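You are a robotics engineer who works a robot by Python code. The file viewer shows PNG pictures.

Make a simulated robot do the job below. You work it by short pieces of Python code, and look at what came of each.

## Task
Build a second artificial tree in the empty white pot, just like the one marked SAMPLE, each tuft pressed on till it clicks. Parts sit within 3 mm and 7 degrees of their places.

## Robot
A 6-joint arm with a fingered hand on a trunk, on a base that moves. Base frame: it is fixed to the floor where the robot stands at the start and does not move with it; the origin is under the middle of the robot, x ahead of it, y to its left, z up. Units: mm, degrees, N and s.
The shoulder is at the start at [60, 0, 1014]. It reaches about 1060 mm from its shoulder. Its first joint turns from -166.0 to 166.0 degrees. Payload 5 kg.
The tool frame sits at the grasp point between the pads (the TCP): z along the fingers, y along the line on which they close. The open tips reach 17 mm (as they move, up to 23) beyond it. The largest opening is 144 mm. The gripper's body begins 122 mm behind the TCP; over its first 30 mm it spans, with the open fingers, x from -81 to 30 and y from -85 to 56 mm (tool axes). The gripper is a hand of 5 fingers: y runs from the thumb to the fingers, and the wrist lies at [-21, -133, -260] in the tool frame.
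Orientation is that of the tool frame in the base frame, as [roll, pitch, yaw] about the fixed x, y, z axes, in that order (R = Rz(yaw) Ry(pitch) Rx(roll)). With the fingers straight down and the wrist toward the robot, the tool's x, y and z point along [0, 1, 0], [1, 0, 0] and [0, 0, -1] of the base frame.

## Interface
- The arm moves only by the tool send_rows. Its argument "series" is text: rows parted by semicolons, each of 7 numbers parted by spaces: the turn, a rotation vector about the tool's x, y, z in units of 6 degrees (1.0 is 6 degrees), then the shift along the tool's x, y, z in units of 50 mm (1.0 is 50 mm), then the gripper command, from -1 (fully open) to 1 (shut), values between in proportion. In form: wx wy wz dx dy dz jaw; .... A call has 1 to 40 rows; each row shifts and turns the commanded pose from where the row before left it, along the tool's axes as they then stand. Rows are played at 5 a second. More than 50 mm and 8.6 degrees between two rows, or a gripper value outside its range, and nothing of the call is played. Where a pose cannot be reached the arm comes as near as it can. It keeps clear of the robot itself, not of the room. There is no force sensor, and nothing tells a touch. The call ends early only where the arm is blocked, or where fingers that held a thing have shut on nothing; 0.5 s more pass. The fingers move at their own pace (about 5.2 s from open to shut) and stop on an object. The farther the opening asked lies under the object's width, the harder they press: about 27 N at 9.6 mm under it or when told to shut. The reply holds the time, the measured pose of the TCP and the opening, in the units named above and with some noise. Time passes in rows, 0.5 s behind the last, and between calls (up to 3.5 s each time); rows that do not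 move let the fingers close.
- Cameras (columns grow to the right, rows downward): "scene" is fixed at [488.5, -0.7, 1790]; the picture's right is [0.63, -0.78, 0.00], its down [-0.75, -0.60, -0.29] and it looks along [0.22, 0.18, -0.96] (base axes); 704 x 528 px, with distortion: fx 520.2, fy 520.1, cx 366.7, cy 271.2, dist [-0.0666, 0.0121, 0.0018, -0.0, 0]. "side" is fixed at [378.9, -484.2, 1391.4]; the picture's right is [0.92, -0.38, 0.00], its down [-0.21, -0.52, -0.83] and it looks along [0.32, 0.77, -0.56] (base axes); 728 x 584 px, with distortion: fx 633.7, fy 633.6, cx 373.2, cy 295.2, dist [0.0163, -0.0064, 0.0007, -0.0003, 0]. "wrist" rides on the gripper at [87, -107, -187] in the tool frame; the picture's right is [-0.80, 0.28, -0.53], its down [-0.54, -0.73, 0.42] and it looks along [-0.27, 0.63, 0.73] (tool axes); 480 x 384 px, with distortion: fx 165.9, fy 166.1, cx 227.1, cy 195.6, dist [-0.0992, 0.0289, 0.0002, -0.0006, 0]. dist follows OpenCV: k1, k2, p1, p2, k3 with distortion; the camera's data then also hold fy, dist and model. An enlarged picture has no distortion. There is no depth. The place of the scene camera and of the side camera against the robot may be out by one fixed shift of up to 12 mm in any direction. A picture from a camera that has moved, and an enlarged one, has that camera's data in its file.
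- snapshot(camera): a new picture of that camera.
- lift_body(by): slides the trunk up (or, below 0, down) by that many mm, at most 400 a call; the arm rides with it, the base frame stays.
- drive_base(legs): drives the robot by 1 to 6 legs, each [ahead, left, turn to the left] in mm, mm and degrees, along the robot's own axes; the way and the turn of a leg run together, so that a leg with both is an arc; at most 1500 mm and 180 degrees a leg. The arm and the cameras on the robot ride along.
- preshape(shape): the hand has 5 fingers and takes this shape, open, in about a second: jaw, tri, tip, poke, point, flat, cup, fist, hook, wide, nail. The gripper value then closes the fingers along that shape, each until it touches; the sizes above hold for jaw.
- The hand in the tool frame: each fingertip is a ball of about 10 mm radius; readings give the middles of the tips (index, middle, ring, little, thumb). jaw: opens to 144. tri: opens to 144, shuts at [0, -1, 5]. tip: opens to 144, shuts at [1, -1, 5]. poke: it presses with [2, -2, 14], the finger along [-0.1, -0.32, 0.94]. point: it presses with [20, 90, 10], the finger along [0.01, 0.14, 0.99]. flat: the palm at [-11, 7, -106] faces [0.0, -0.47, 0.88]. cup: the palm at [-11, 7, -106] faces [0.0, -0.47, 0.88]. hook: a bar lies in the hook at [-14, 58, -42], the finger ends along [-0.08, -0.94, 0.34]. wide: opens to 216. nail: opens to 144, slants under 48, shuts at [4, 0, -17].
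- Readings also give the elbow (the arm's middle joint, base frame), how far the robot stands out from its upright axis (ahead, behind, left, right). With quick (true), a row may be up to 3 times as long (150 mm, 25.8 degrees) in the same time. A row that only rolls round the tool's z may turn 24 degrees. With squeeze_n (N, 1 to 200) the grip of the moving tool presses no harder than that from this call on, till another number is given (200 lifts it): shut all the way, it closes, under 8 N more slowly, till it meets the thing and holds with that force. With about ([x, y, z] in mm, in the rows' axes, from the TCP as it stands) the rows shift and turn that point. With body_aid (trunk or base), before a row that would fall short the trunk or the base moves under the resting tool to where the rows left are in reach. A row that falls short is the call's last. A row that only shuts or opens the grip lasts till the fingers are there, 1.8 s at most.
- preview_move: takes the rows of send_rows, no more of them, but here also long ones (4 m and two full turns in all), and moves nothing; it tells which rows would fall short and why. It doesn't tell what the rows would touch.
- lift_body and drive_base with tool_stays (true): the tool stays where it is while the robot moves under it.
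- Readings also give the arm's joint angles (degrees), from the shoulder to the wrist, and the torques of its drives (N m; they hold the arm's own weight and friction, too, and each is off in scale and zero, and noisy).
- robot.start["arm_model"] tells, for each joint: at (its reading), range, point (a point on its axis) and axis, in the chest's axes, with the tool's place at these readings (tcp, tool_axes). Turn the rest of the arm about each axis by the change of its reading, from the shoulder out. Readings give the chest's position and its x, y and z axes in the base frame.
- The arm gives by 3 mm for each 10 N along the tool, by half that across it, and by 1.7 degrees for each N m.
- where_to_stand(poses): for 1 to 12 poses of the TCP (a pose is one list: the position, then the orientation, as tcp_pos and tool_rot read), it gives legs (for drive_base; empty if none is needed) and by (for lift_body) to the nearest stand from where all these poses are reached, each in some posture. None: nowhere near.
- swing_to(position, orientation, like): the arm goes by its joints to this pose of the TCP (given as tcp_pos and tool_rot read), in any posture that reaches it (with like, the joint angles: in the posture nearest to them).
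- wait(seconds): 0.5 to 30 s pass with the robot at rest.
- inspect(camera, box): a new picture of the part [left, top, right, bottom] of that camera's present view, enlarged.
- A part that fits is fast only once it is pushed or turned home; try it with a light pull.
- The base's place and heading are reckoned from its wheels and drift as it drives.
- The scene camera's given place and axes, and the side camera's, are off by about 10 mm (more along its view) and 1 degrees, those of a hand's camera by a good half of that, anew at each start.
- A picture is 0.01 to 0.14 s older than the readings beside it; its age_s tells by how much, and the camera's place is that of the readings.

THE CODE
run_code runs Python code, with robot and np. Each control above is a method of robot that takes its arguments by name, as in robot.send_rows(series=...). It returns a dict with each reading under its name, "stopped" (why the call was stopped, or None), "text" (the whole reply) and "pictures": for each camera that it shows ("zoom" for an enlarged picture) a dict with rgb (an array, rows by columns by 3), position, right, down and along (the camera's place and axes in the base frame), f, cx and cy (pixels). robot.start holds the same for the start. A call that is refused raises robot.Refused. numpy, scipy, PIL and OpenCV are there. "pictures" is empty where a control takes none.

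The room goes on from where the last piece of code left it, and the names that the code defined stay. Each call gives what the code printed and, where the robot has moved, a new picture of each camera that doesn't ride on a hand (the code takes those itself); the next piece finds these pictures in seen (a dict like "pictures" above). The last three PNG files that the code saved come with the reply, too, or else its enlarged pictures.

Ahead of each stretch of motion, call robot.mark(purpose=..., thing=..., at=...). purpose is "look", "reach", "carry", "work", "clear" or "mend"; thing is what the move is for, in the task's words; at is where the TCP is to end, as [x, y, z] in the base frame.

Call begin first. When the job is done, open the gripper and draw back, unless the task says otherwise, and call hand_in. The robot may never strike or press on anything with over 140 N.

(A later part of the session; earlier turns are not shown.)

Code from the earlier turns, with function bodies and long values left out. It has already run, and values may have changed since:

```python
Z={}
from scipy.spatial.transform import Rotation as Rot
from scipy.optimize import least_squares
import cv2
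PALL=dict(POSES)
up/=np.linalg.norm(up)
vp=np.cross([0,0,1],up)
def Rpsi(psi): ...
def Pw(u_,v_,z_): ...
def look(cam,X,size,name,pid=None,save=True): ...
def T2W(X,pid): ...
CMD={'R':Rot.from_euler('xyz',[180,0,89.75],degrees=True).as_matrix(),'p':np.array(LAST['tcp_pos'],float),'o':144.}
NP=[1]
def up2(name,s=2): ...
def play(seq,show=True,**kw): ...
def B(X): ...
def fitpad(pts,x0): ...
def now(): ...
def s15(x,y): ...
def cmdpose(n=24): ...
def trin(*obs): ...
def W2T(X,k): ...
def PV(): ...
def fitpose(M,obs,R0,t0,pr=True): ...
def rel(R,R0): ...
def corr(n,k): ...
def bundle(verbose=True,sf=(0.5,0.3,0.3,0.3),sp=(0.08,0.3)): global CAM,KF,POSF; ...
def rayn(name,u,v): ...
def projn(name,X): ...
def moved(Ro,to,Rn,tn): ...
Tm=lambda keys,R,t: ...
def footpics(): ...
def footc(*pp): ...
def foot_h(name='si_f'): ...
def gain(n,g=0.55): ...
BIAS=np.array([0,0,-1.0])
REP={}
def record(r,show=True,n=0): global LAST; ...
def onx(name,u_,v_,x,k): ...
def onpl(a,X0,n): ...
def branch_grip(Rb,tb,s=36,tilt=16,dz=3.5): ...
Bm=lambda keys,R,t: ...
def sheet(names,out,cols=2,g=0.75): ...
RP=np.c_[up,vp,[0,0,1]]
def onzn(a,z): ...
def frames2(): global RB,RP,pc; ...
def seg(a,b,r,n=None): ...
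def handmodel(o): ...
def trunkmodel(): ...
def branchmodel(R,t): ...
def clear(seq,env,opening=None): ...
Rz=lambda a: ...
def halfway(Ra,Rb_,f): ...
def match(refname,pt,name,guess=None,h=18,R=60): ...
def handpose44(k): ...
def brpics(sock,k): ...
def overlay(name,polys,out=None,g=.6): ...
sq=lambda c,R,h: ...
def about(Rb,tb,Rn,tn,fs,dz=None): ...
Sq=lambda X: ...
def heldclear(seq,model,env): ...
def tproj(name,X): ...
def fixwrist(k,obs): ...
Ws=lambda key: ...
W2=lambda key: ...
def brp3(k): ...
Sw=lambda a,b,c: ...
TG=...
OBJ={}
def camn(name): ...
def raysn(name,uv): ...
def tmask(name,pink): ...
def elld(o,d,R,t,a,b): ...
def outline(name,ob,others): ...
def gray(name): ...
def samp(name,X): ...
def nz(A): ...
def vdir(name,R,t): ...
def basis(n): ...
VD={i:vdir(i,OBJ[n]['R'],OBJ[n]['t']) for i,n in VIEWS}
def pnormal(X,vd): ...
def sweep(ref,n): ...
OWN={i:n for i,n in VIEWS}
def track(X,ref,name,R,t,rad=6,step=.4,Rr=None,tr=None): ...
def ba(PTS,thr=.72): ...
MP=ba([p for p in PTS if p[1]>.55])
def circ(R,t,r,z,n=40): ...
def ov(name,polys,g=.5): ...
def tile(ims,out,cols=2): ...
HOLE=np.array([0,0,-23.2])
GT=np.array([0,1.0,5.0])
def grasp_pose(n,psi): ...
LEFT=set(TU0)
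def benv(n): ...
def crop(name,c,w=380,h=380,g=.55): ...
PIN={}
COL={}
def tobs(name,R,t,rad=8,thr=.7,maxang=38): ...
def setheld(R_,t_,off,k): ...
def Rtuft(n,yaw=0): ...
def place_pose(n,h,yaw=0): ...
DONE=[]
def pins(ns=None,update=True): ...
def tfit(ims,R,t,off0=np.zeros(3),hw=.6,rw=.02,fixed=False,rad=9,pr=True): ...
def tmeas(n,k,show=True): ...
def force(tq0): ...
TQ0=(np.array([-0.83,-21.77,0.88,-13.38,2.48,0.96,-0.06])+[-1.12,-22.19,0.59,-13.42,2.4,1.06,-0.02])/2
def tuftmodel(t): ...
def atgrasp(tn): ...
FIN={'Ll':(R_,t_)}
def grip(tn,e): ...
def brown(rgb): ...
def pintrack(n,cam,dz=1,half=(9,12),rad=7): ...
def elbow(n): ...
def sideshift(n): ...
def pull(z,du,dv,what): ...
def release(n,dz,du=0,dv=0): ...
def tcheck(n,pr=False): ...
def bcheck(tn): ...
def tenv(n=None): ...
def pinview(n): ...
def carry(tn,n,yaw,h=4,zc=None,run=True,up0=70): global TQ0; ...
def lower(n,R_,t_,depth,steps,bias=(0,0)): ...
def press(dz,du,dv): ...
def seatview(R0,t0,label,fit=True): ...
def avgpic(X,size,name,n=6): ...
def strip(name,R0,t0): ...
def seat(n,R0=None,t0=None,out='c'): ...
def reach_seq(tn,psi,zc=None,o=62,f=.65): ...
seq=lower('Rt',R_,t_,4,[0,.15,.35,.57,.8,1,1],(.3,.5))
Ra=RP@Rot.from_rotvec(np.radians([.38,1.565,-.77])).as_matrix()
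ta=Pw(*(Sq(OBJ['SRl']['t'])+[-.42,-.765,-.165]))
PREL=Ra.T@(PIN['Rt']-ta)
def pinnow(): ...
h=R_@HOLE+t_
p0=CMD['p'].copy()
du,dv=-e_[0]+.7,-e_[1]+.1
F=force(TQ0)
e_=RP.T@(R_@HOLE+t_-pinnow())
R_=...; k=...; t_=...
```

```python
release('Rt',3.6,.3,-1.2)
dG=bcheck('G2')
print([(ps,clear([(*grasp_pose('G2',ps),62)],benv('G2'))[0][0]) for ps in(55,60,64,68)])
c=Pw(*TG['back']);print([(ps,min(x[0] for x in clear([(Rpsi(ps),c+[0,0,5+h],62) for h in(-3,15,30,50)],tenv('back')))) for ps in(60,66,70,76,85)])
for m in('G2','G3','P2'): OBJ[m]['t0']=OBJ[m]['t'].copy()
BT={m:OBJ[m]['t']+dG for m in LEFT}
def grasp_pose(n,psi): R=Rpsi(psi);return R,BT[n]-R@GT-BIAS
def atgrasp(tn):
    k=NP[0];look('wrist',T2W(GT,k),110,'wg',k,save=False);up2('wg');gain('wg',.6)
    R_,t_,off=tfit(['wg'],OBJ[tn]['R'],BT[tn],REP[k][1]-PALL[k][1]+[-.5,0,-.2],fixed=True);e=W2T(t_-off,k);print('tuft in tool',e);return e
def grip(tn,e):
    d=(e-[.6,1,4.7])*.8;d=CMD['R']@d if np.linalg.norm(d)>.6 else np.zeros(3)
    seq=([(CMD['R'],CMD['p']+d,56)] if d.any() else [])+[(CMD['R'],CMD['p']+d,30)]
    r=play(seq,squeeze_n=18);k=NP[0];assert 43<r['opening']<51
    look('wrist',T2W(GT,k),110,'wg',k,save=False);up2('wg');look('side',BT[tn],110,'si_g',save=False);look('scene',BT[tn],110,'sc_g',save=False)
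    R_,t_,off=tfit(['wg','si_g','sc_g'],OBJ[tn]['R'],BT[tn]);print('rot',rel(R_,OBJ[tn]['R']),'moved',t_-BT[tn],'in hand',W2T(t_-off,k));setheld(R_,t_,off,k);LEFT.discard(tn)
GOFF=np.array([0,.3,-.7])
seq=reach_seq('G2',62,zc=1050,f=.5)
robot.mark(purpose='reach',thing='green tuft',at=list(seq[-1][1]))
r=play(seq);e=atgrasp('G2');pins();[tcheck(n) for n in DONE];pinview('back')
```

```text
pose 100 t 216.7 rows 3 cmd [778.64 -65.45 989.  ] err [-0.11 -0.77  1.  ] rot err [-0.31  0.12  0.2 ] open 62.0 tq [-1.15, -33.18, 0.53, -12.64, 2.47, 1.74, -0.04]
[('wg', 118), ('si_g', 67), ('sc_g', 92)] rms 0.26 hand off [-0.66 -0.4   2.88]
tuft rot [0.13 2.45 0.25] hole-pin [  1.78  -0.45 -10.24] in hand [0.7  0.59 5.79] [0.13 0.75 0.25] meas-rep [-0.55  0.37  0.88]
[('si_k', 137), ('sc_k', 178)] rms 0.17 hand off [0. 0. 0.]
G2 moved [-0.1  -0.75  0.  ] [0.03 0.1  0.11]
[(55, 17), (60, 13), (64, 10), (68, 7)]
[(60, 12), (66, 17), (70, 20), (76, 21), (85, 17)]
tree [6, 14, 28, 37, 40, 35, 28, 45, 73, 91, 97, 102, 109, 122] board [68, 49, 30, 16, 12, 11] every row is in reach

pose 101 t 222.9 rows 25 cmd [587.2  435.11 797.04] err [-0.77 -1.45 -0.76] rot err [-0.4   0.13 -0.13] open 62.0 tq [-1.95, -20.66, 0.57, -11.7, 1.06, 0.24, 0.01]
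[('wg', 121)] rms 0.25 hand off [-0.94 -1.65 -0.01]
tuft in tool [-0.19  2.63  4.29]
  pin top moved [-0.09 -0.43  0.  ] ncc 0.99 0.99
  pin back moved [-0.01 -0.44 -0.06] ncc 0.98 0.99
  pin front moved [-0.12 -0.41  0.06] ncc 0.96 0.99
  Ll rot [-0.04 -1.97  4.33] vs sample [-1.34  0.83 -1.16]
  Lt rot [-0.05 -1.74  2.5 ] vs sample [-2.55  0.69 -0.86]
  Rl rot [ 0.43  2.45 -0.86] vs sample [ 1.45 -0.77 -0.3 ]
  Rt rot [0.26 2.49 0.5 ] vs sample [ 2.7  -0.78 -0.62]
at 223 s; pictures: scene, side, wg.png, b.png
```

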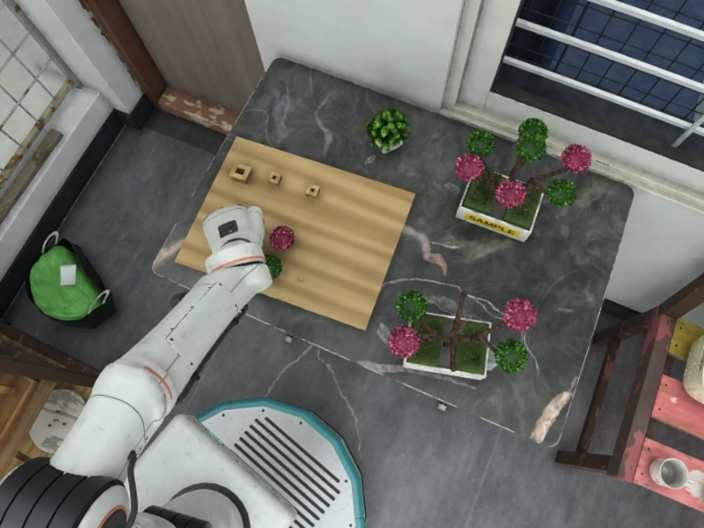

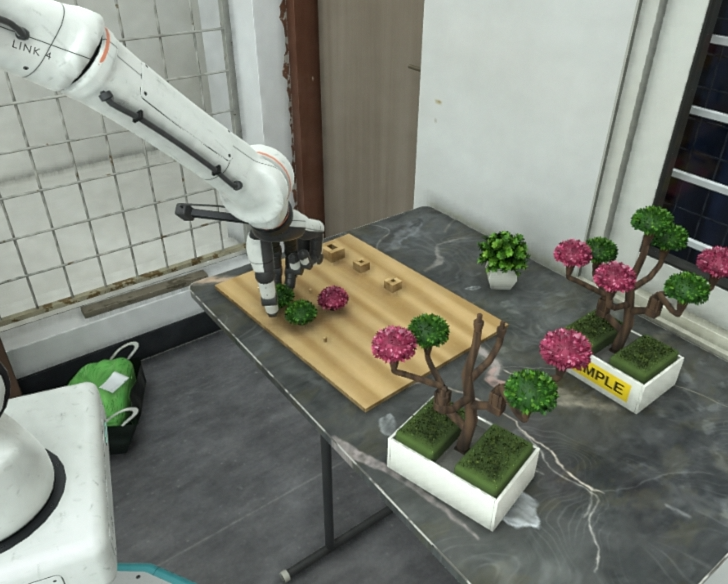

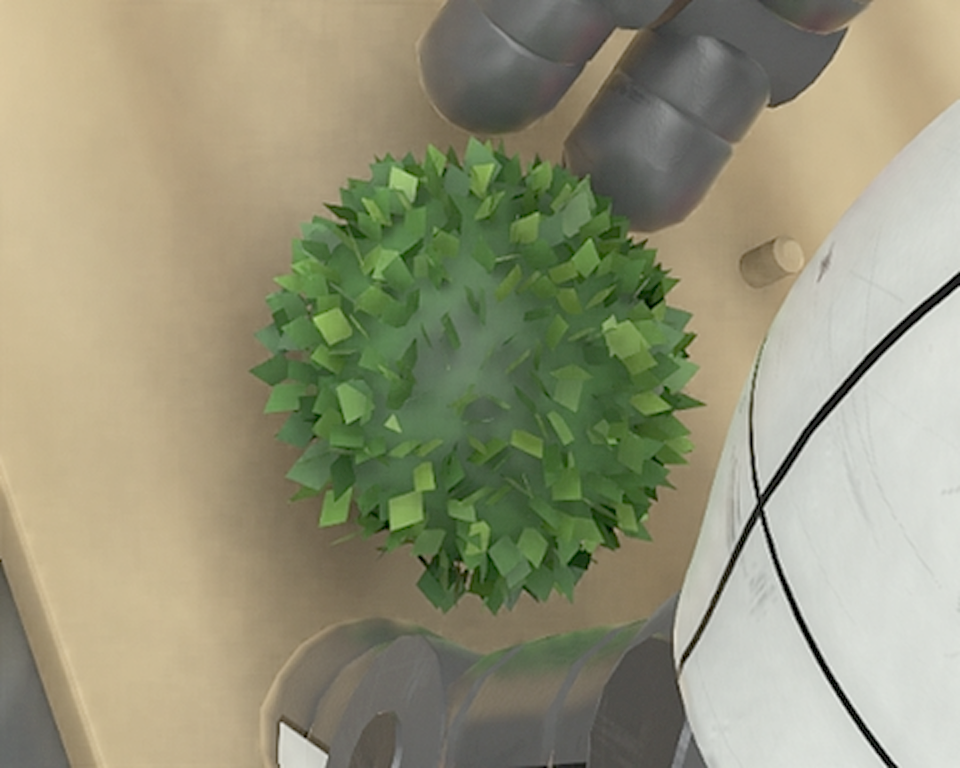

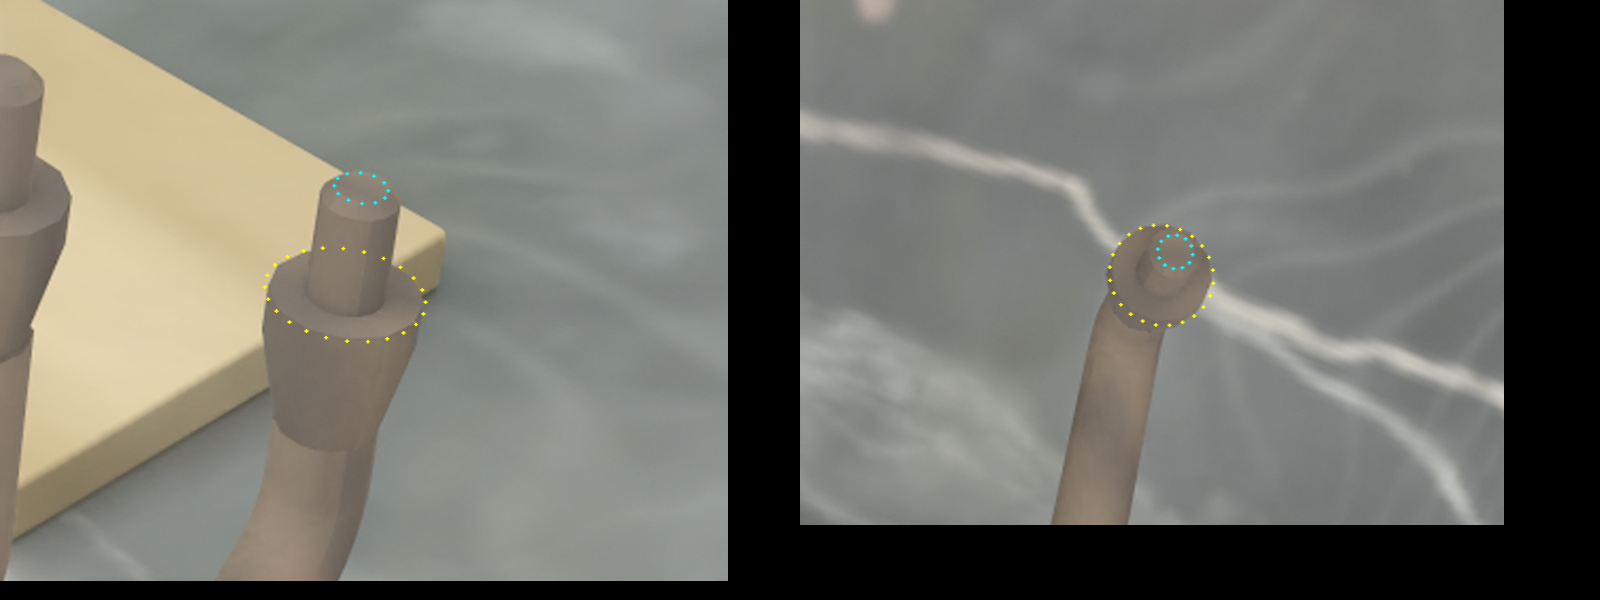

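```python
grip('G2',e)
POFS=np.array([-.7,-.6,2.2])-vp*1.0
R_,t_,off=carry('G2','back',0,h=3.2,zc=1035)
```

```text
pose 102 t 224.4 rows 2 cmd [588.37 435.97 797.37] err [-1.16 -1.36 -1.47] rot err [-0.38  0.02  0.06] open 47.5 tq [-1.25, -19.81, 0.49, -12.07, 1.16, 0.22, -0.03]
[('wg', 109), ('si_g', 34)] rms 0.21 hand off [-1.18 -0.07 -0.38]
rot [-0.08  1.59 -0.25] moved [ 0.52  0.96 -0.43] in hand [-0.53  1.14  4.68]
hand 26 [76, 52, 34, 32, 31, 28, 26, 26, 26] tuft 32 [71, 69, 52, 41, 36, 32, 32, 32, 32] psi 73.0
pose 103 t 230.3 rows 24 cmd [760.59  26.86 994.3 ] err [ 0.19 -0.09  0.62] rot err [-0.06  0.22 -0.19] open 47.5 tq [-1.98, -28.6, 0.43, -13.24, 2.39, 1.4, 0.0]
[('wg', 105), ('si_g', 36), ('sc_g', 93)] rms 0.23 hand off [-0.34  0.56  2.18]
tuft rot [-0.06 -0.12 -0.03] hole-pin [-0.91  1.66  3.33] in hand [-0.32  1.08  4.53] [-0.06 -0.12 -0.03] meas-rep [-0.54  0.65  0.56]
at 230 s; pictures: scene, side, a.png, wg.png
```

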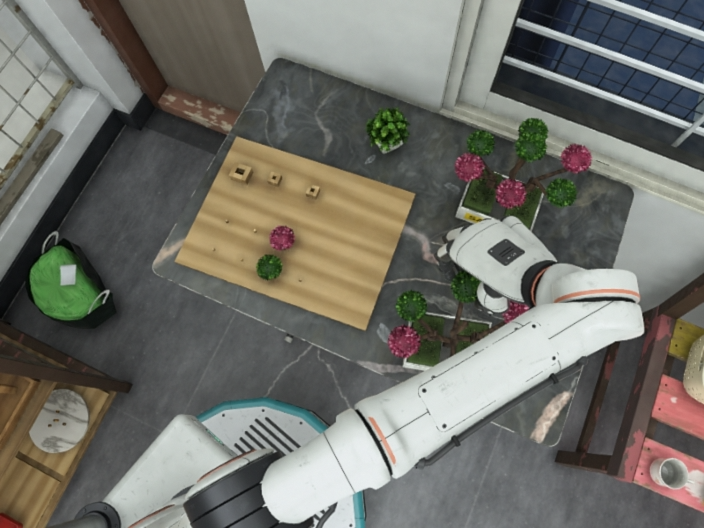

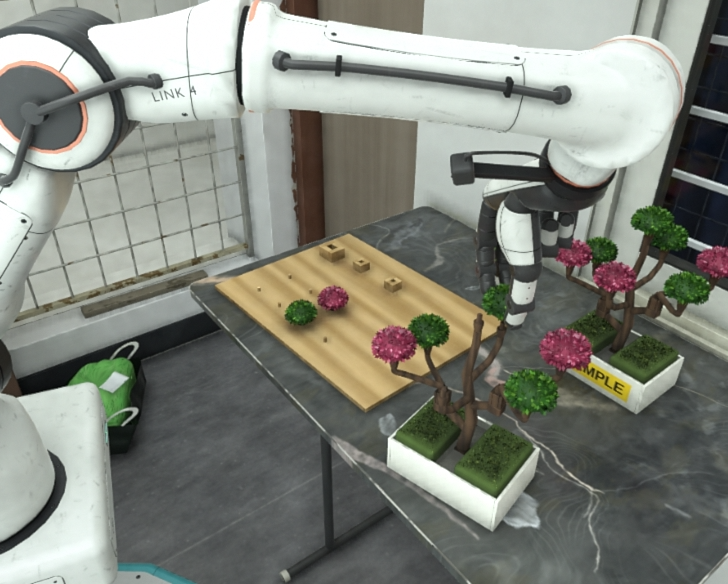

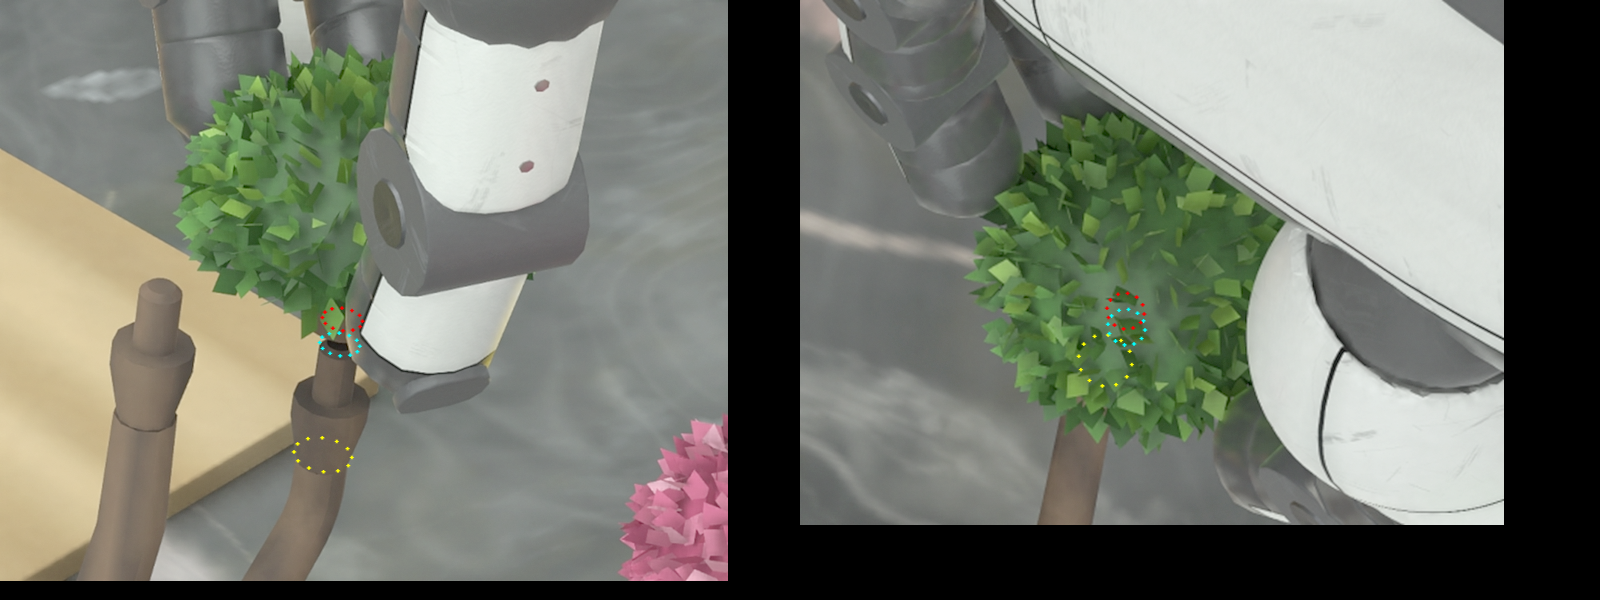

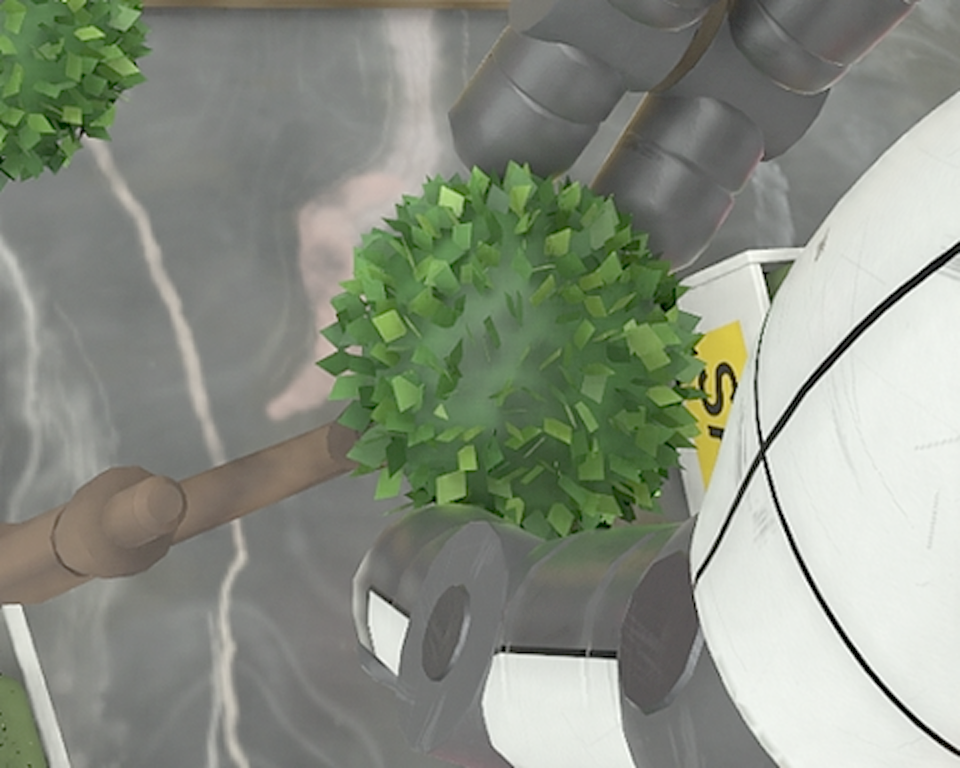

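```python
seq=lower('back',R_,t_,3.5,[.08,.27,.45,.6,.78,1,1],(0,.9))
robot.mark(purpose='work',thing='press green tuft onto its pin',at=list(seq[-1][1]+[0,0,-8]))
r=play(seq);k=NP[0];R_,t_,off=tmeas('back',k);elbow('back');pins(['top'],False);print(force(TQ0))
```

```text
pose 104 t 231.9 rows 7 cmd [760.36  25.7  987.47] err [0.64 0.21 0.56] rot err [-0.21  0.21 -0.31] open 47.5 tq [-1.36, -29.28, 0.34, -13.06, 2.48, 1.39, -0.02]
[('wg', 107), ('si_g', 39), ('sc_g', 92)] rms 0.23 hand off [-0.23  0.24  2.12]
tuft rot [-0.08 -0.18 -0.07] hole-pin [ 0.38  0.8  -3.53] in hand [-0.32  1.04  4.49] [-0.08 -0.18 -0.07] meas-rep [-0.87  0.03  0.55]
  elbow right 0.4 up 0.0 ncc 0.99
  pin top moved [-0.01  0.67  0.05] ncc 0.99 0.99
(array([-0.17,  0.43, -0.74]), array([ 0.37, -0.24,  0.43,  0.12, -0.05, -0.03]))
at 232 s; pictures: scene, side, a.png, wg.png
```

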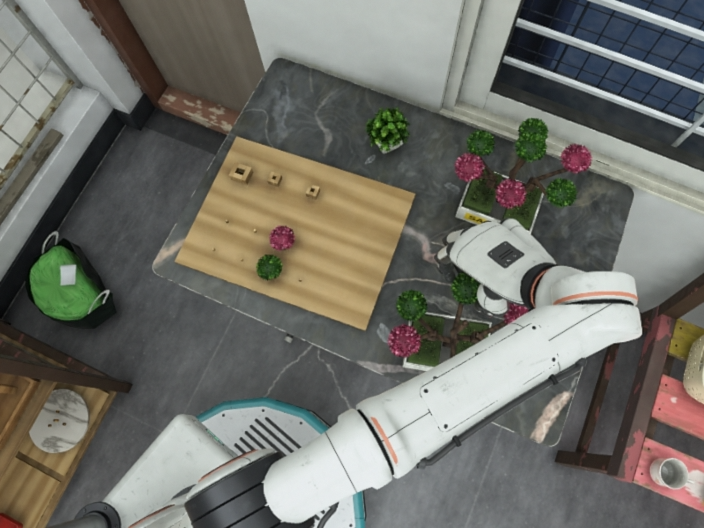

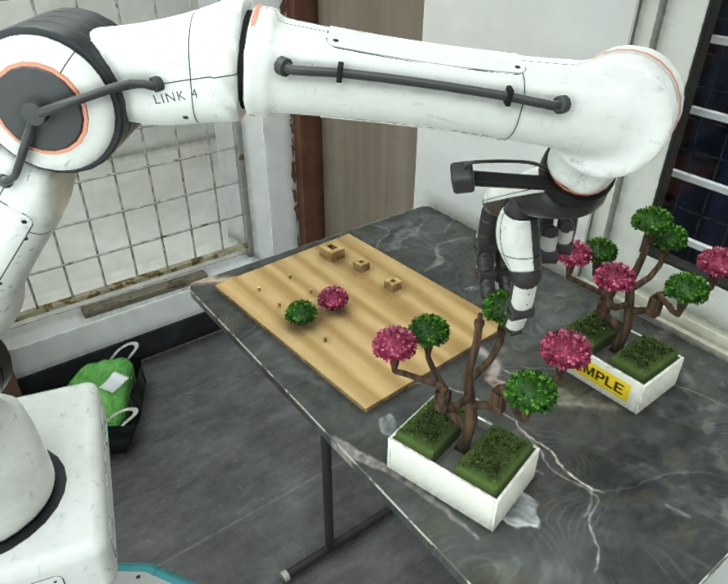

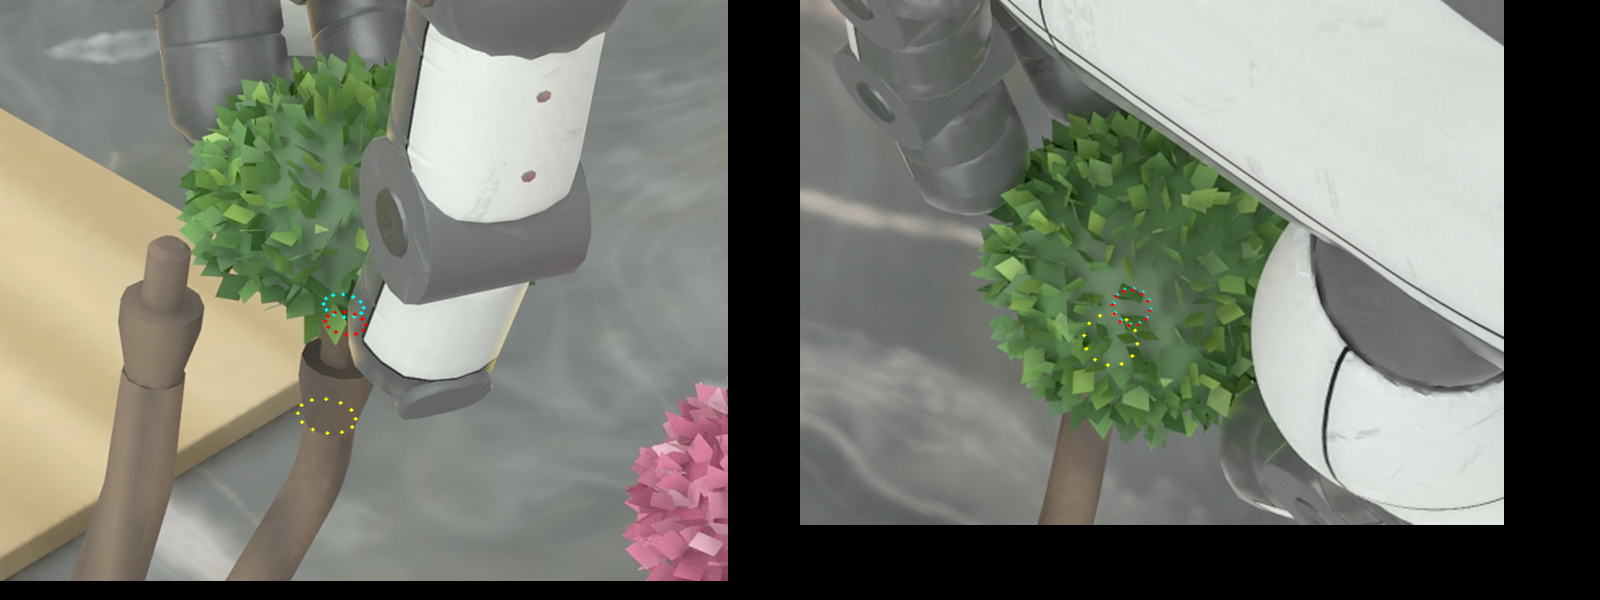

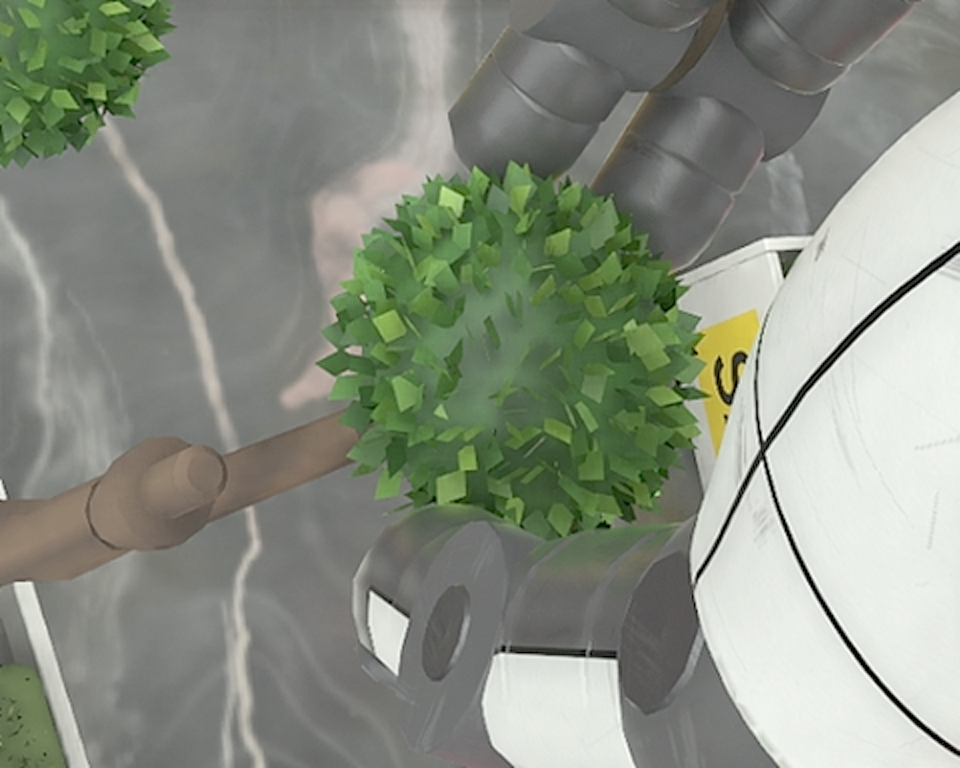

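```python
r=press(14.3,-.2,2.2);k=NP[0];R_,t_,off=tmeas('back',k,False);pins(['top'],False);F=force(TQ0);print(F);e_=RP.T@(R_@HOLE+t_-PIN['back'])
look('side',Pw(0,0,60),300,'si_t');gain('si_t',.6)
if F[0][2]>7 and e_[2]<-10.8:
    r=pull(983.4,0,-2.7,'green');k=NP[0];R_,t_,off=tmeas('back',k,False);pins(['top'],False);print(force(TQ0));seat('back',R_,t_);gain('si_t',.6)
```

```text
pose 105 t 233.6 rows 8 cmd [762.18  26.95 973.17] err [0.56 0.26 6.74] rot err [-0.   -0.08 -0.26] open 47.2 tq [-0.05, -21.87, 0.8, -7.88, 0.15, 0.29, -0.14]
[('wg', 106), ('si_g', 36), ('sc_g', 86)] rms 0.24 hand off [-0.21  0.73  8.38]
tuft rot [-1.09 -0.02  0.36] hole-pin [ -0.07   3.98 -11.19] in hand [-1.27  1.7   4.13] [-1.09 -0.02  0.36] meas-rep [-0.77  0.47  0.64]
  pin top moved [-0.18  4.98 -0.03] ncc 0.98 0.97
(array([-0.69,  3.44, 11.73]), array([ 0.28, -0.25,  0.39,  0.09, -0.04, -0.05]))
pose 106 t 234.7 rows 5 cmd [759.83  25.63 983.4 ] err [-1.42 -0.23  0.39] rot err [ 0.09  0.14 -0.23] open 46.6 tq [-0.61, -29.8, 0.56, -13.86, 2.29, 1.4, -0.08]
[('wg', 110), ('si_g', 43), ('sc_g', 88)] rms 0.25 hand off [-2.02 -0.35  1.44]
tuft rot [ 0.5  -0.41 -0.2 ] hole-pin [-0.05 -0.42 -8.96] in hand [-0.94  1.67  5.18] [ 0.5  -0.41 -0.2 ] meas-rep [-0.6  -0.11  0.05]
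  pin top moved [-1.03 -0.55  0.42] ncc 0.98 0.97
(array([-0.99,  1.39, -2.08]), array([ 0.38,  0.04,  0.15,  0.09,  0.02, -0.09]))
at 235 s; pictures: scene, side, wg.png, c.png, si_t.png
```

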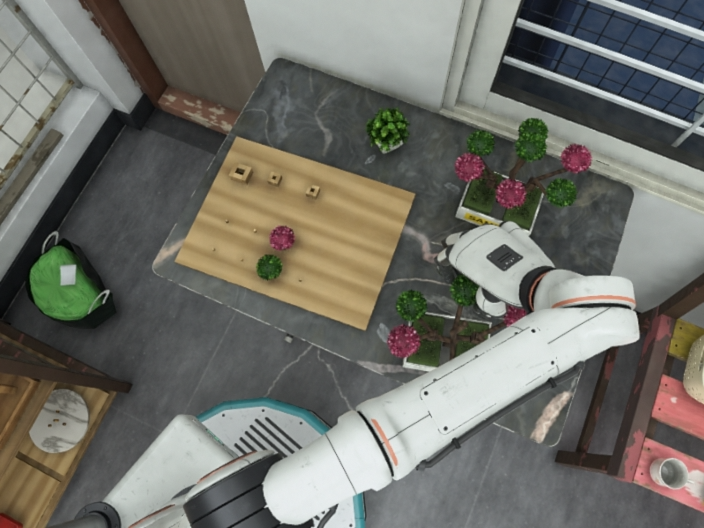

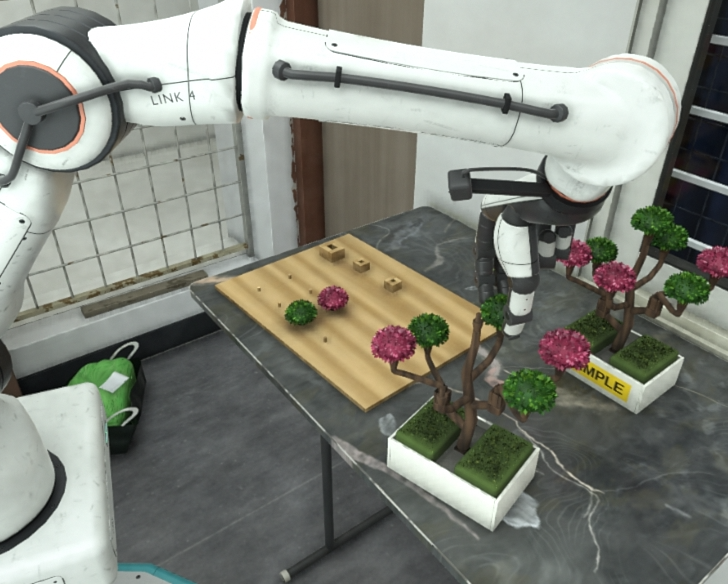

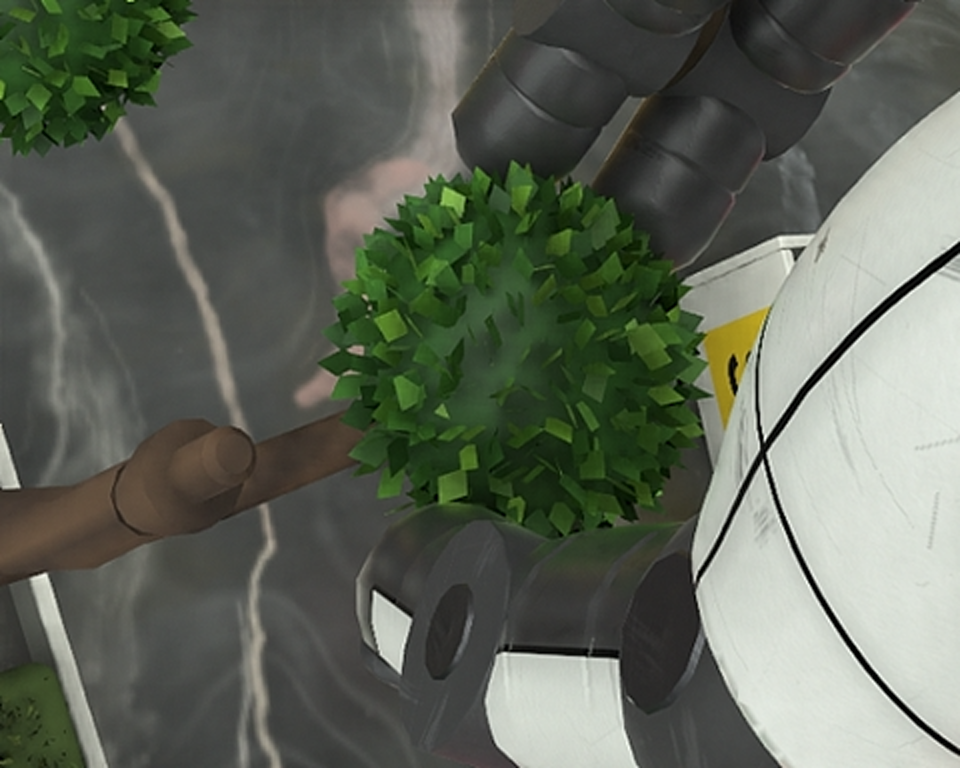

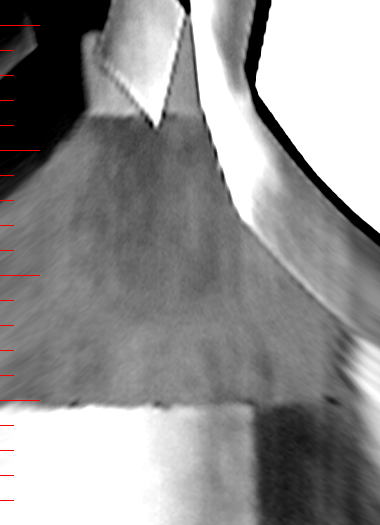

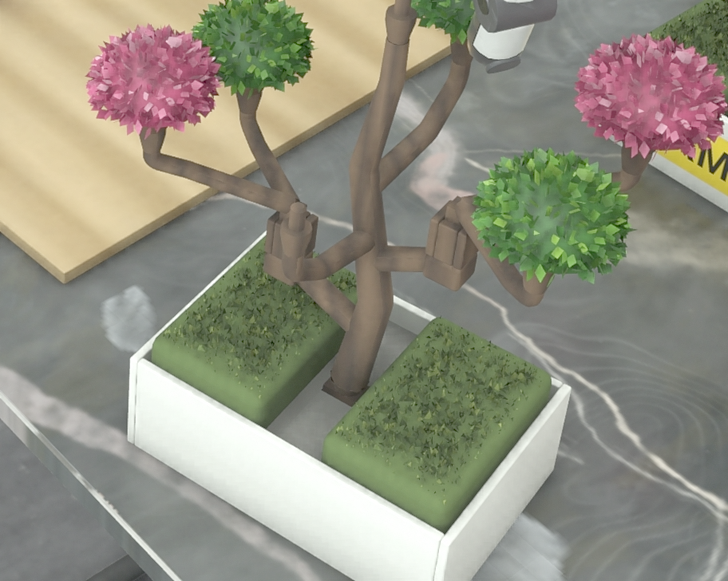

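```python
release('back',2.0,0,1.0)
dG=bcheck('P2');BT={m:OBJ[m]['t']+dG for m in LEFT}
print([(ps,clear([(*grasp_pose('P2',ps),62)],benv('P2'))[0][0]) for ps in(-40,-32,-26,-20)])
c=Pw(*TG['front']);print([(ps,min(x[0] for x in clear([(Rpsi(ps),c+[0,0,5+h],62) for h in(-3,15,30,50)],tenv('front')))) for ps in(-30,-25,-20,-15,-10)])
GOFF=np.array([0,.5,-.4])
seq=reach_seq('P2',-30,zc=1035,f=.45)
robot.mark(purpose='reach',thing='pink tuft',at=list(seq[-1][1]))
r=play(seq);k=NP[0];pins();[tcheck(n) for n in DONE];pinview('front')
look('wrist',T2W(GT,k),110,'wg',k,save=False);up2('wg');gain('wg',.6)
print([len(tobs('wg',OBJ['P2']['R'],BT['P2'],9,.7,m)) for m in(38,45,55)])
look('side',BT['P2'],110,'si_g',save=False);gain('si_g',.6)
```

```text
pose 107 t 236.6 rows 3 cmd [760.7   26.12 981.4 ] err [-2.01 -0.31  1.02] rot err [-0.1  0.3 -0.1] open 62.1 tq [-1.09, -28.91, 0.19, -13.34, 2.37, 1.43, -0.07]
[('wg', 115), ('si_g', 53), ('sc_g', 87)] rms 0.23 hand off [-2.3   0.03  2.79]
tuft rot [0.3  0.18 0.31] hole-pin [ 0.23  0.77 -9.73] in hand [-1.89  1.23  5.33] [0.3  0.18 0.31] meas-rep [-0.29  0.34  0.77]
[('si_k', 153), ('sc_k', 192)] rms 0.18 hand off [0. 0. 0.]
P2 moved [-0.13 -0.83 -0.02] [0.19 0.19 0.07]
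[(-40, 21), (-32, 15), (-26, 11), (-20, 7)]
[(-30, 3), (-25, 3), (-20, 4), (-15, 6), (-10, 8)]
tree [7, 14, 28, 29, 28, 34, 41, 53, 67, 78, 84, 92, 103, 114] board [70, 50, 31, 19, 15, 14] every row is in reach

pose 108 t 242.8 rows 26 cmd [672.13 395.66 797.24] err [-1.2  -0.74  1.87] rot err [-0.14 -0.1   0.27] open 62.2 tq [-0.9, -23.45, 0.33, -11.57, -1.54, -0.09, -0.08]
  pin top moved [ 0.14  0.84 -0.05] ncc 0.99 0.99
  pin front moved [ 0.05  0.63 -0.02] ncc 0.95 0.99
  Ll rot [-0.19 -1.85  4.34] vs sample [-1.17  1.75 -1.21]
  Lt rot [-0.17 -1.78  2.5 ] vs sample [-2.27  1.61 -0.8 ]
  Rl rot [ 0.38  2.26 -0.89] vs sample [ 1.55  0.2  -0.95]
  Rt rot [0.17 2.28 0.46] vs sample [ 2.78  0.14 -1.24]
  back rot [-0.3   0.1   0.23] vs sample [0.93 0.8  0.19]
[0, 16, 19]
at 243 s; pictures: scene, side, b.png, wg.png, si_g.png
```

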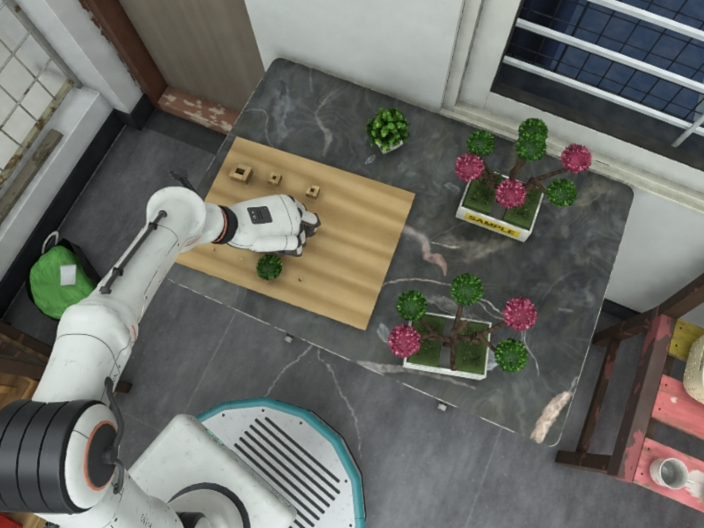

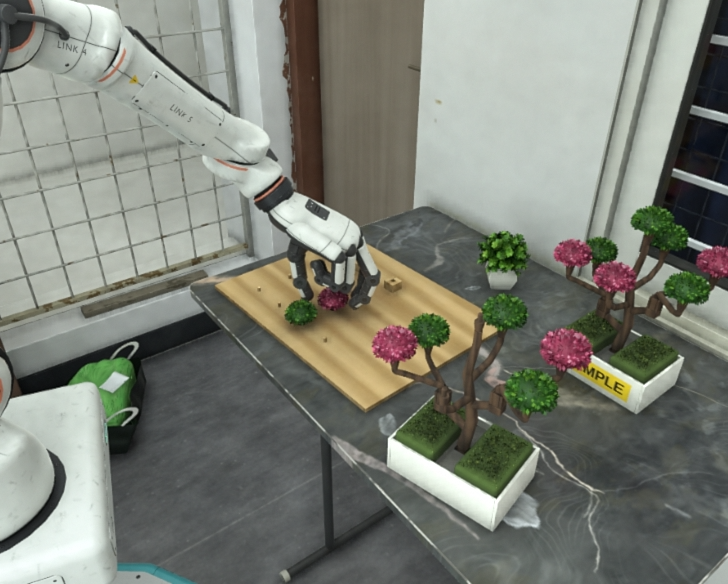

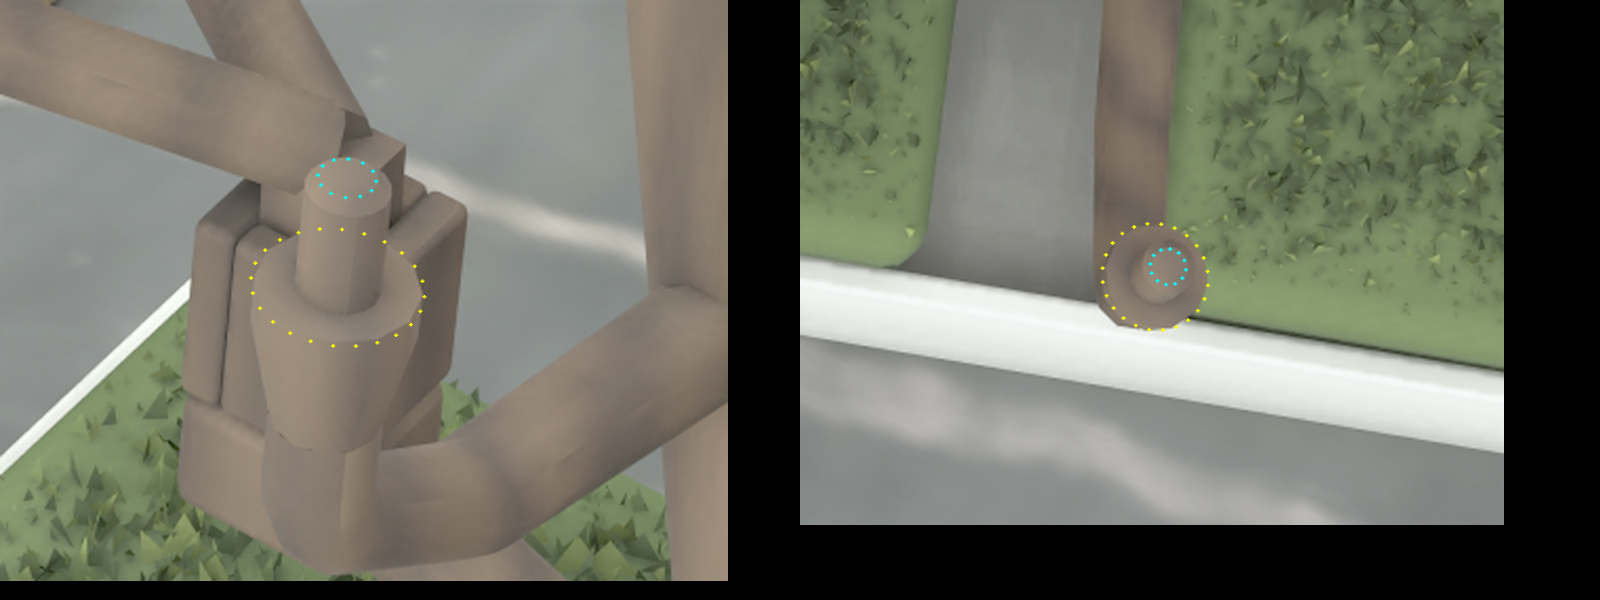

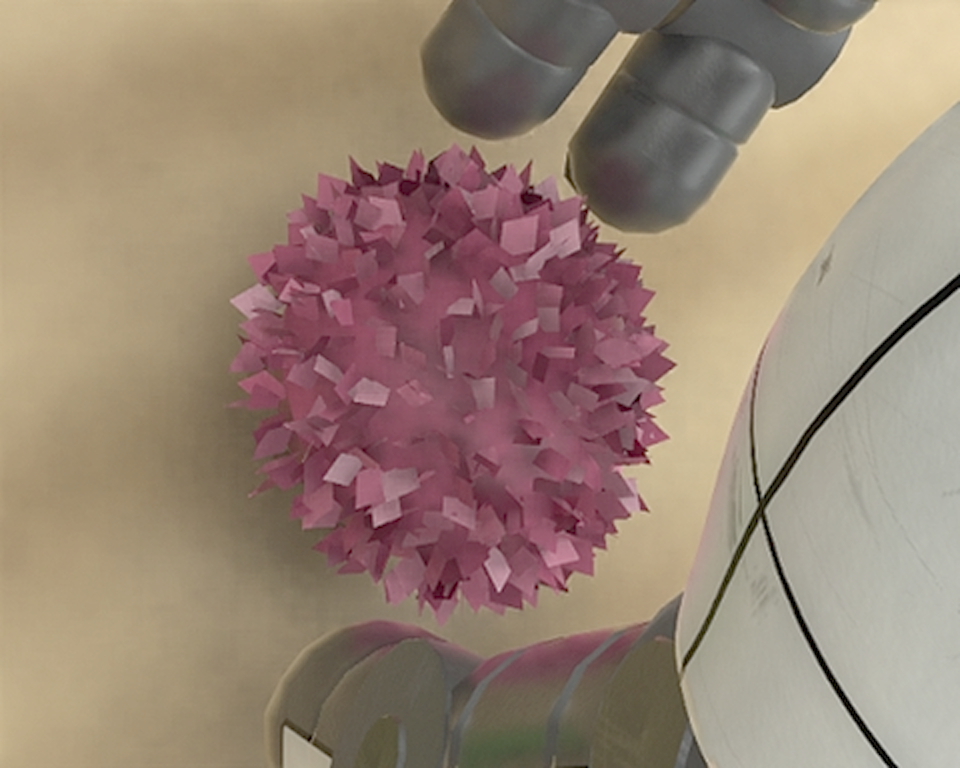

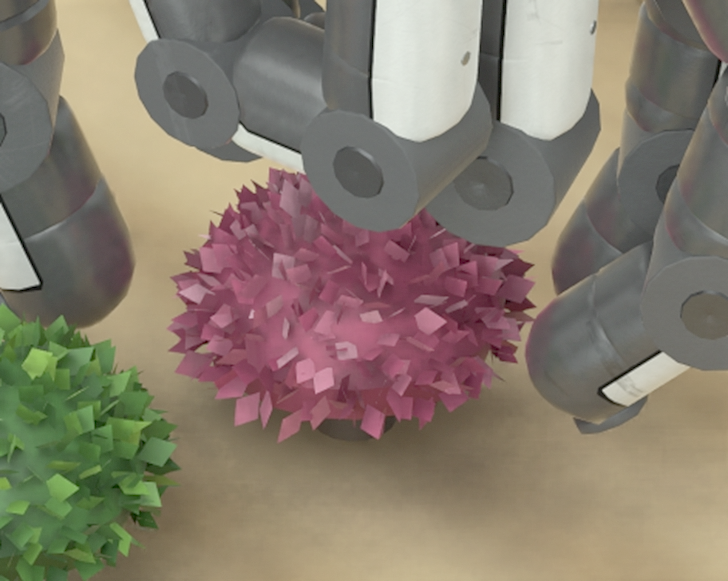

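```python
ob=dict(R=OBJ['P2']['R'],t=BT['P2'].copy(),pink=True)
o,d=outline('wg',ob,[]);o0=REP[k][1]-PALL[k][1]+[-.5,.3,-.2]
s=least_squares(lambda x:np.r_[elld(o,d[::5],ob['R'],ob['t']-o0-x,26.7,17.25)*.2,x*.5],np.zeros(3),loss='soft_l1');print('silhouette',W2T(ob['t']-o0-s.x,k),o0+s.x)
O=tobs('wg',ob['R'],ob['t']-o0-s.x,5,.62,55);X=np.array([a[0] for a in O]);o,d=raysn('wg',np.array([a[1] for a in O]))
s2=least_squares(lambda x:np.r_[np.cross(X@ob['R'].T+ob['t']-o0-x-o,d).ravel(),x*.3],s.x,loss='cauchy',f_scale=.3);print('features',len(O),W2T(ob['t']-o0-s2.x,k),np.sort(np.linalg.norm(s2.fun[:-3].reshape(-1,3),axis=1)).round(1))
offw=o0+(s.x+s2.x)/2;e=W2T(ob['t']-offw,k)
Z['wref']=dict(Z['wg']);OBJ['W']=dict(R=ob['R'],t=ob['t']-offw);OWN['wref']='W';VD['wref']=vdir('wref',ob['R'],OBJ['W']['t'])
pts=cv2.goodFeaturesToTrack(gray('wref'),500,0.02,18,blockSize=11)[:,0];o,d=raysn('wref',pts);d=d[elld(o,d,ob['R'],OBJ['W']['t'],24,15.5)<-1][:80]
o=ob['R'].T@(o-OBJ['W']['t']);d=d@ob['R'];s_=1/np.array([25.5,25.5,16.5])
for dd in d:
    A=(dd*s_)@(dd*s_);Bq=(dd*s_)@(o*s_);C=(o*s_)@(o*s_)-1;MP.append((o+dd*(-Bq-np.sqrt(Bq*Bq-A*C))/A,1,'wref'))
c=COL['front']+[0,0,23]
for ps in(-20,-15,-12,-8,-4): print(ps,[clear([(Rpsi(ps),c+[0,0,6+h],oo)],tenv('front'))[0] for h,oo in((-2,48),(-2,57),(15,57),(30,57))])
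```

```text
silhouette [2.27 0.17 4.92] [-0.42 -2.88  0.32]
features 40 [0.42 2.31 7.43] [0.  0.  0.1 0.1 0.2 0.2 0.2 0.2 0.2 0.3 0.3 0.3 0.4 0.4 0.4 0.4 0.4 0.4 0.5 0.5 0.6 0.7 0.7 0.7 0.7 0.8 0.8 0.8 0.9 0.9 0.9 0.9 1.  1.  1.1 1.1 1.3
 1.4 1.6 1.6]
-20 [(10, array([-13.,  42., -21.])), (7, array([-13.,  47., -21.])), (12, array([-13.,  41.,  -0.])), (17, array([-13.,  39.,   5.]))]
-15 [(12, array([-13.,  42., -21.])), (8, array([-13.,  47., -21.])), (13, array([-13.,  41.,  -0.])), (14, array([12., 41., -0.]))]
-12 [(11, array([ 12.,  45., -31.])), (9, array([-13.,  47., -21.])), (11, array([ 12.,  47., -21.])), (12, array([12., 41., -0.]))]
-8 [(8, array([ 12.,  46., -36.])), (8, array([ 12.,  48., -26.])), (8, array([ 12.,  47., -21.])), (10, array([12., 41., -0.]))]
-4 [(5, array([ 12.,  46., -36.])), (4, array([ 12.,  49., -31.])), (5, array([ 12.,  47., -21.])), (7, array([12., 42., -5.]))]
at 243 s; pictures: none, as the robot has not moved
```

```python
print(e);grip('P2',e)
POFS=np.array([-.7,-.3,2.0])+vp*1.0
carry('P2','front',2.5,h=4,zc=1030,run=False)
R_,t_,off=carry('P2','front',2.5,h=4,zc=1030)
```

```text
[1.35 1.24 6.17]
pose 109 t 244.3 rows 2 cmd [672.6  396.08 796.06] err [-1.15  0.33  1.31] rot err [-0.13 -0.04  0.24] open 46.9 tq [-0.88, -24.17, 0.61, -11.47, -1.55, -0.04, -0.06]
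[('wg', 78), ('si_g', 113)] rms 0.14 hand off [-0.05  0.33  0.3 ]
rot [ 0.34 -0.88  1.95] moved [ 0.    1.81 -0.38] in hand [0.27 0.36 4.1 ]
hand 12 [29, 15, 12, 18, 18, 17, 15, 14, 14] tuft 29 [43, 31, 29, 32, 30, 30, 30, 30, 30] psi -18.7
hand 12 [29, 15, 12, 18, 18, 17, 15, 14, 14] tuft 29 [43, 31, 29, 32, 30, 30, 30, 30, 30] psi -18.7
pose 110 t 249.8 rows 24 cmd [652.07 -33.67 975.22] err [2.78 0.04 1.12] rot err [-0.14 -0.16 -0.14] open 46.3 tq [-1.3, -16.4, 0.62, -15.19, 0.23, -1.97, -0.03]
[('wg', 75), ('si_g', 164)] rms 0.23 hand off [1.85 0.15 2.01]
tuft rot [0.03 0.5  1.72] hole-pin [1.35 1.17 2.97] in hand [-0.41  0.7   5.13] [ 0.04  0.5  -0.78] meas-rep [-0.93  0.1  -0.11]
at 250 s; pictures: scene, side, a.png, wg.png
```

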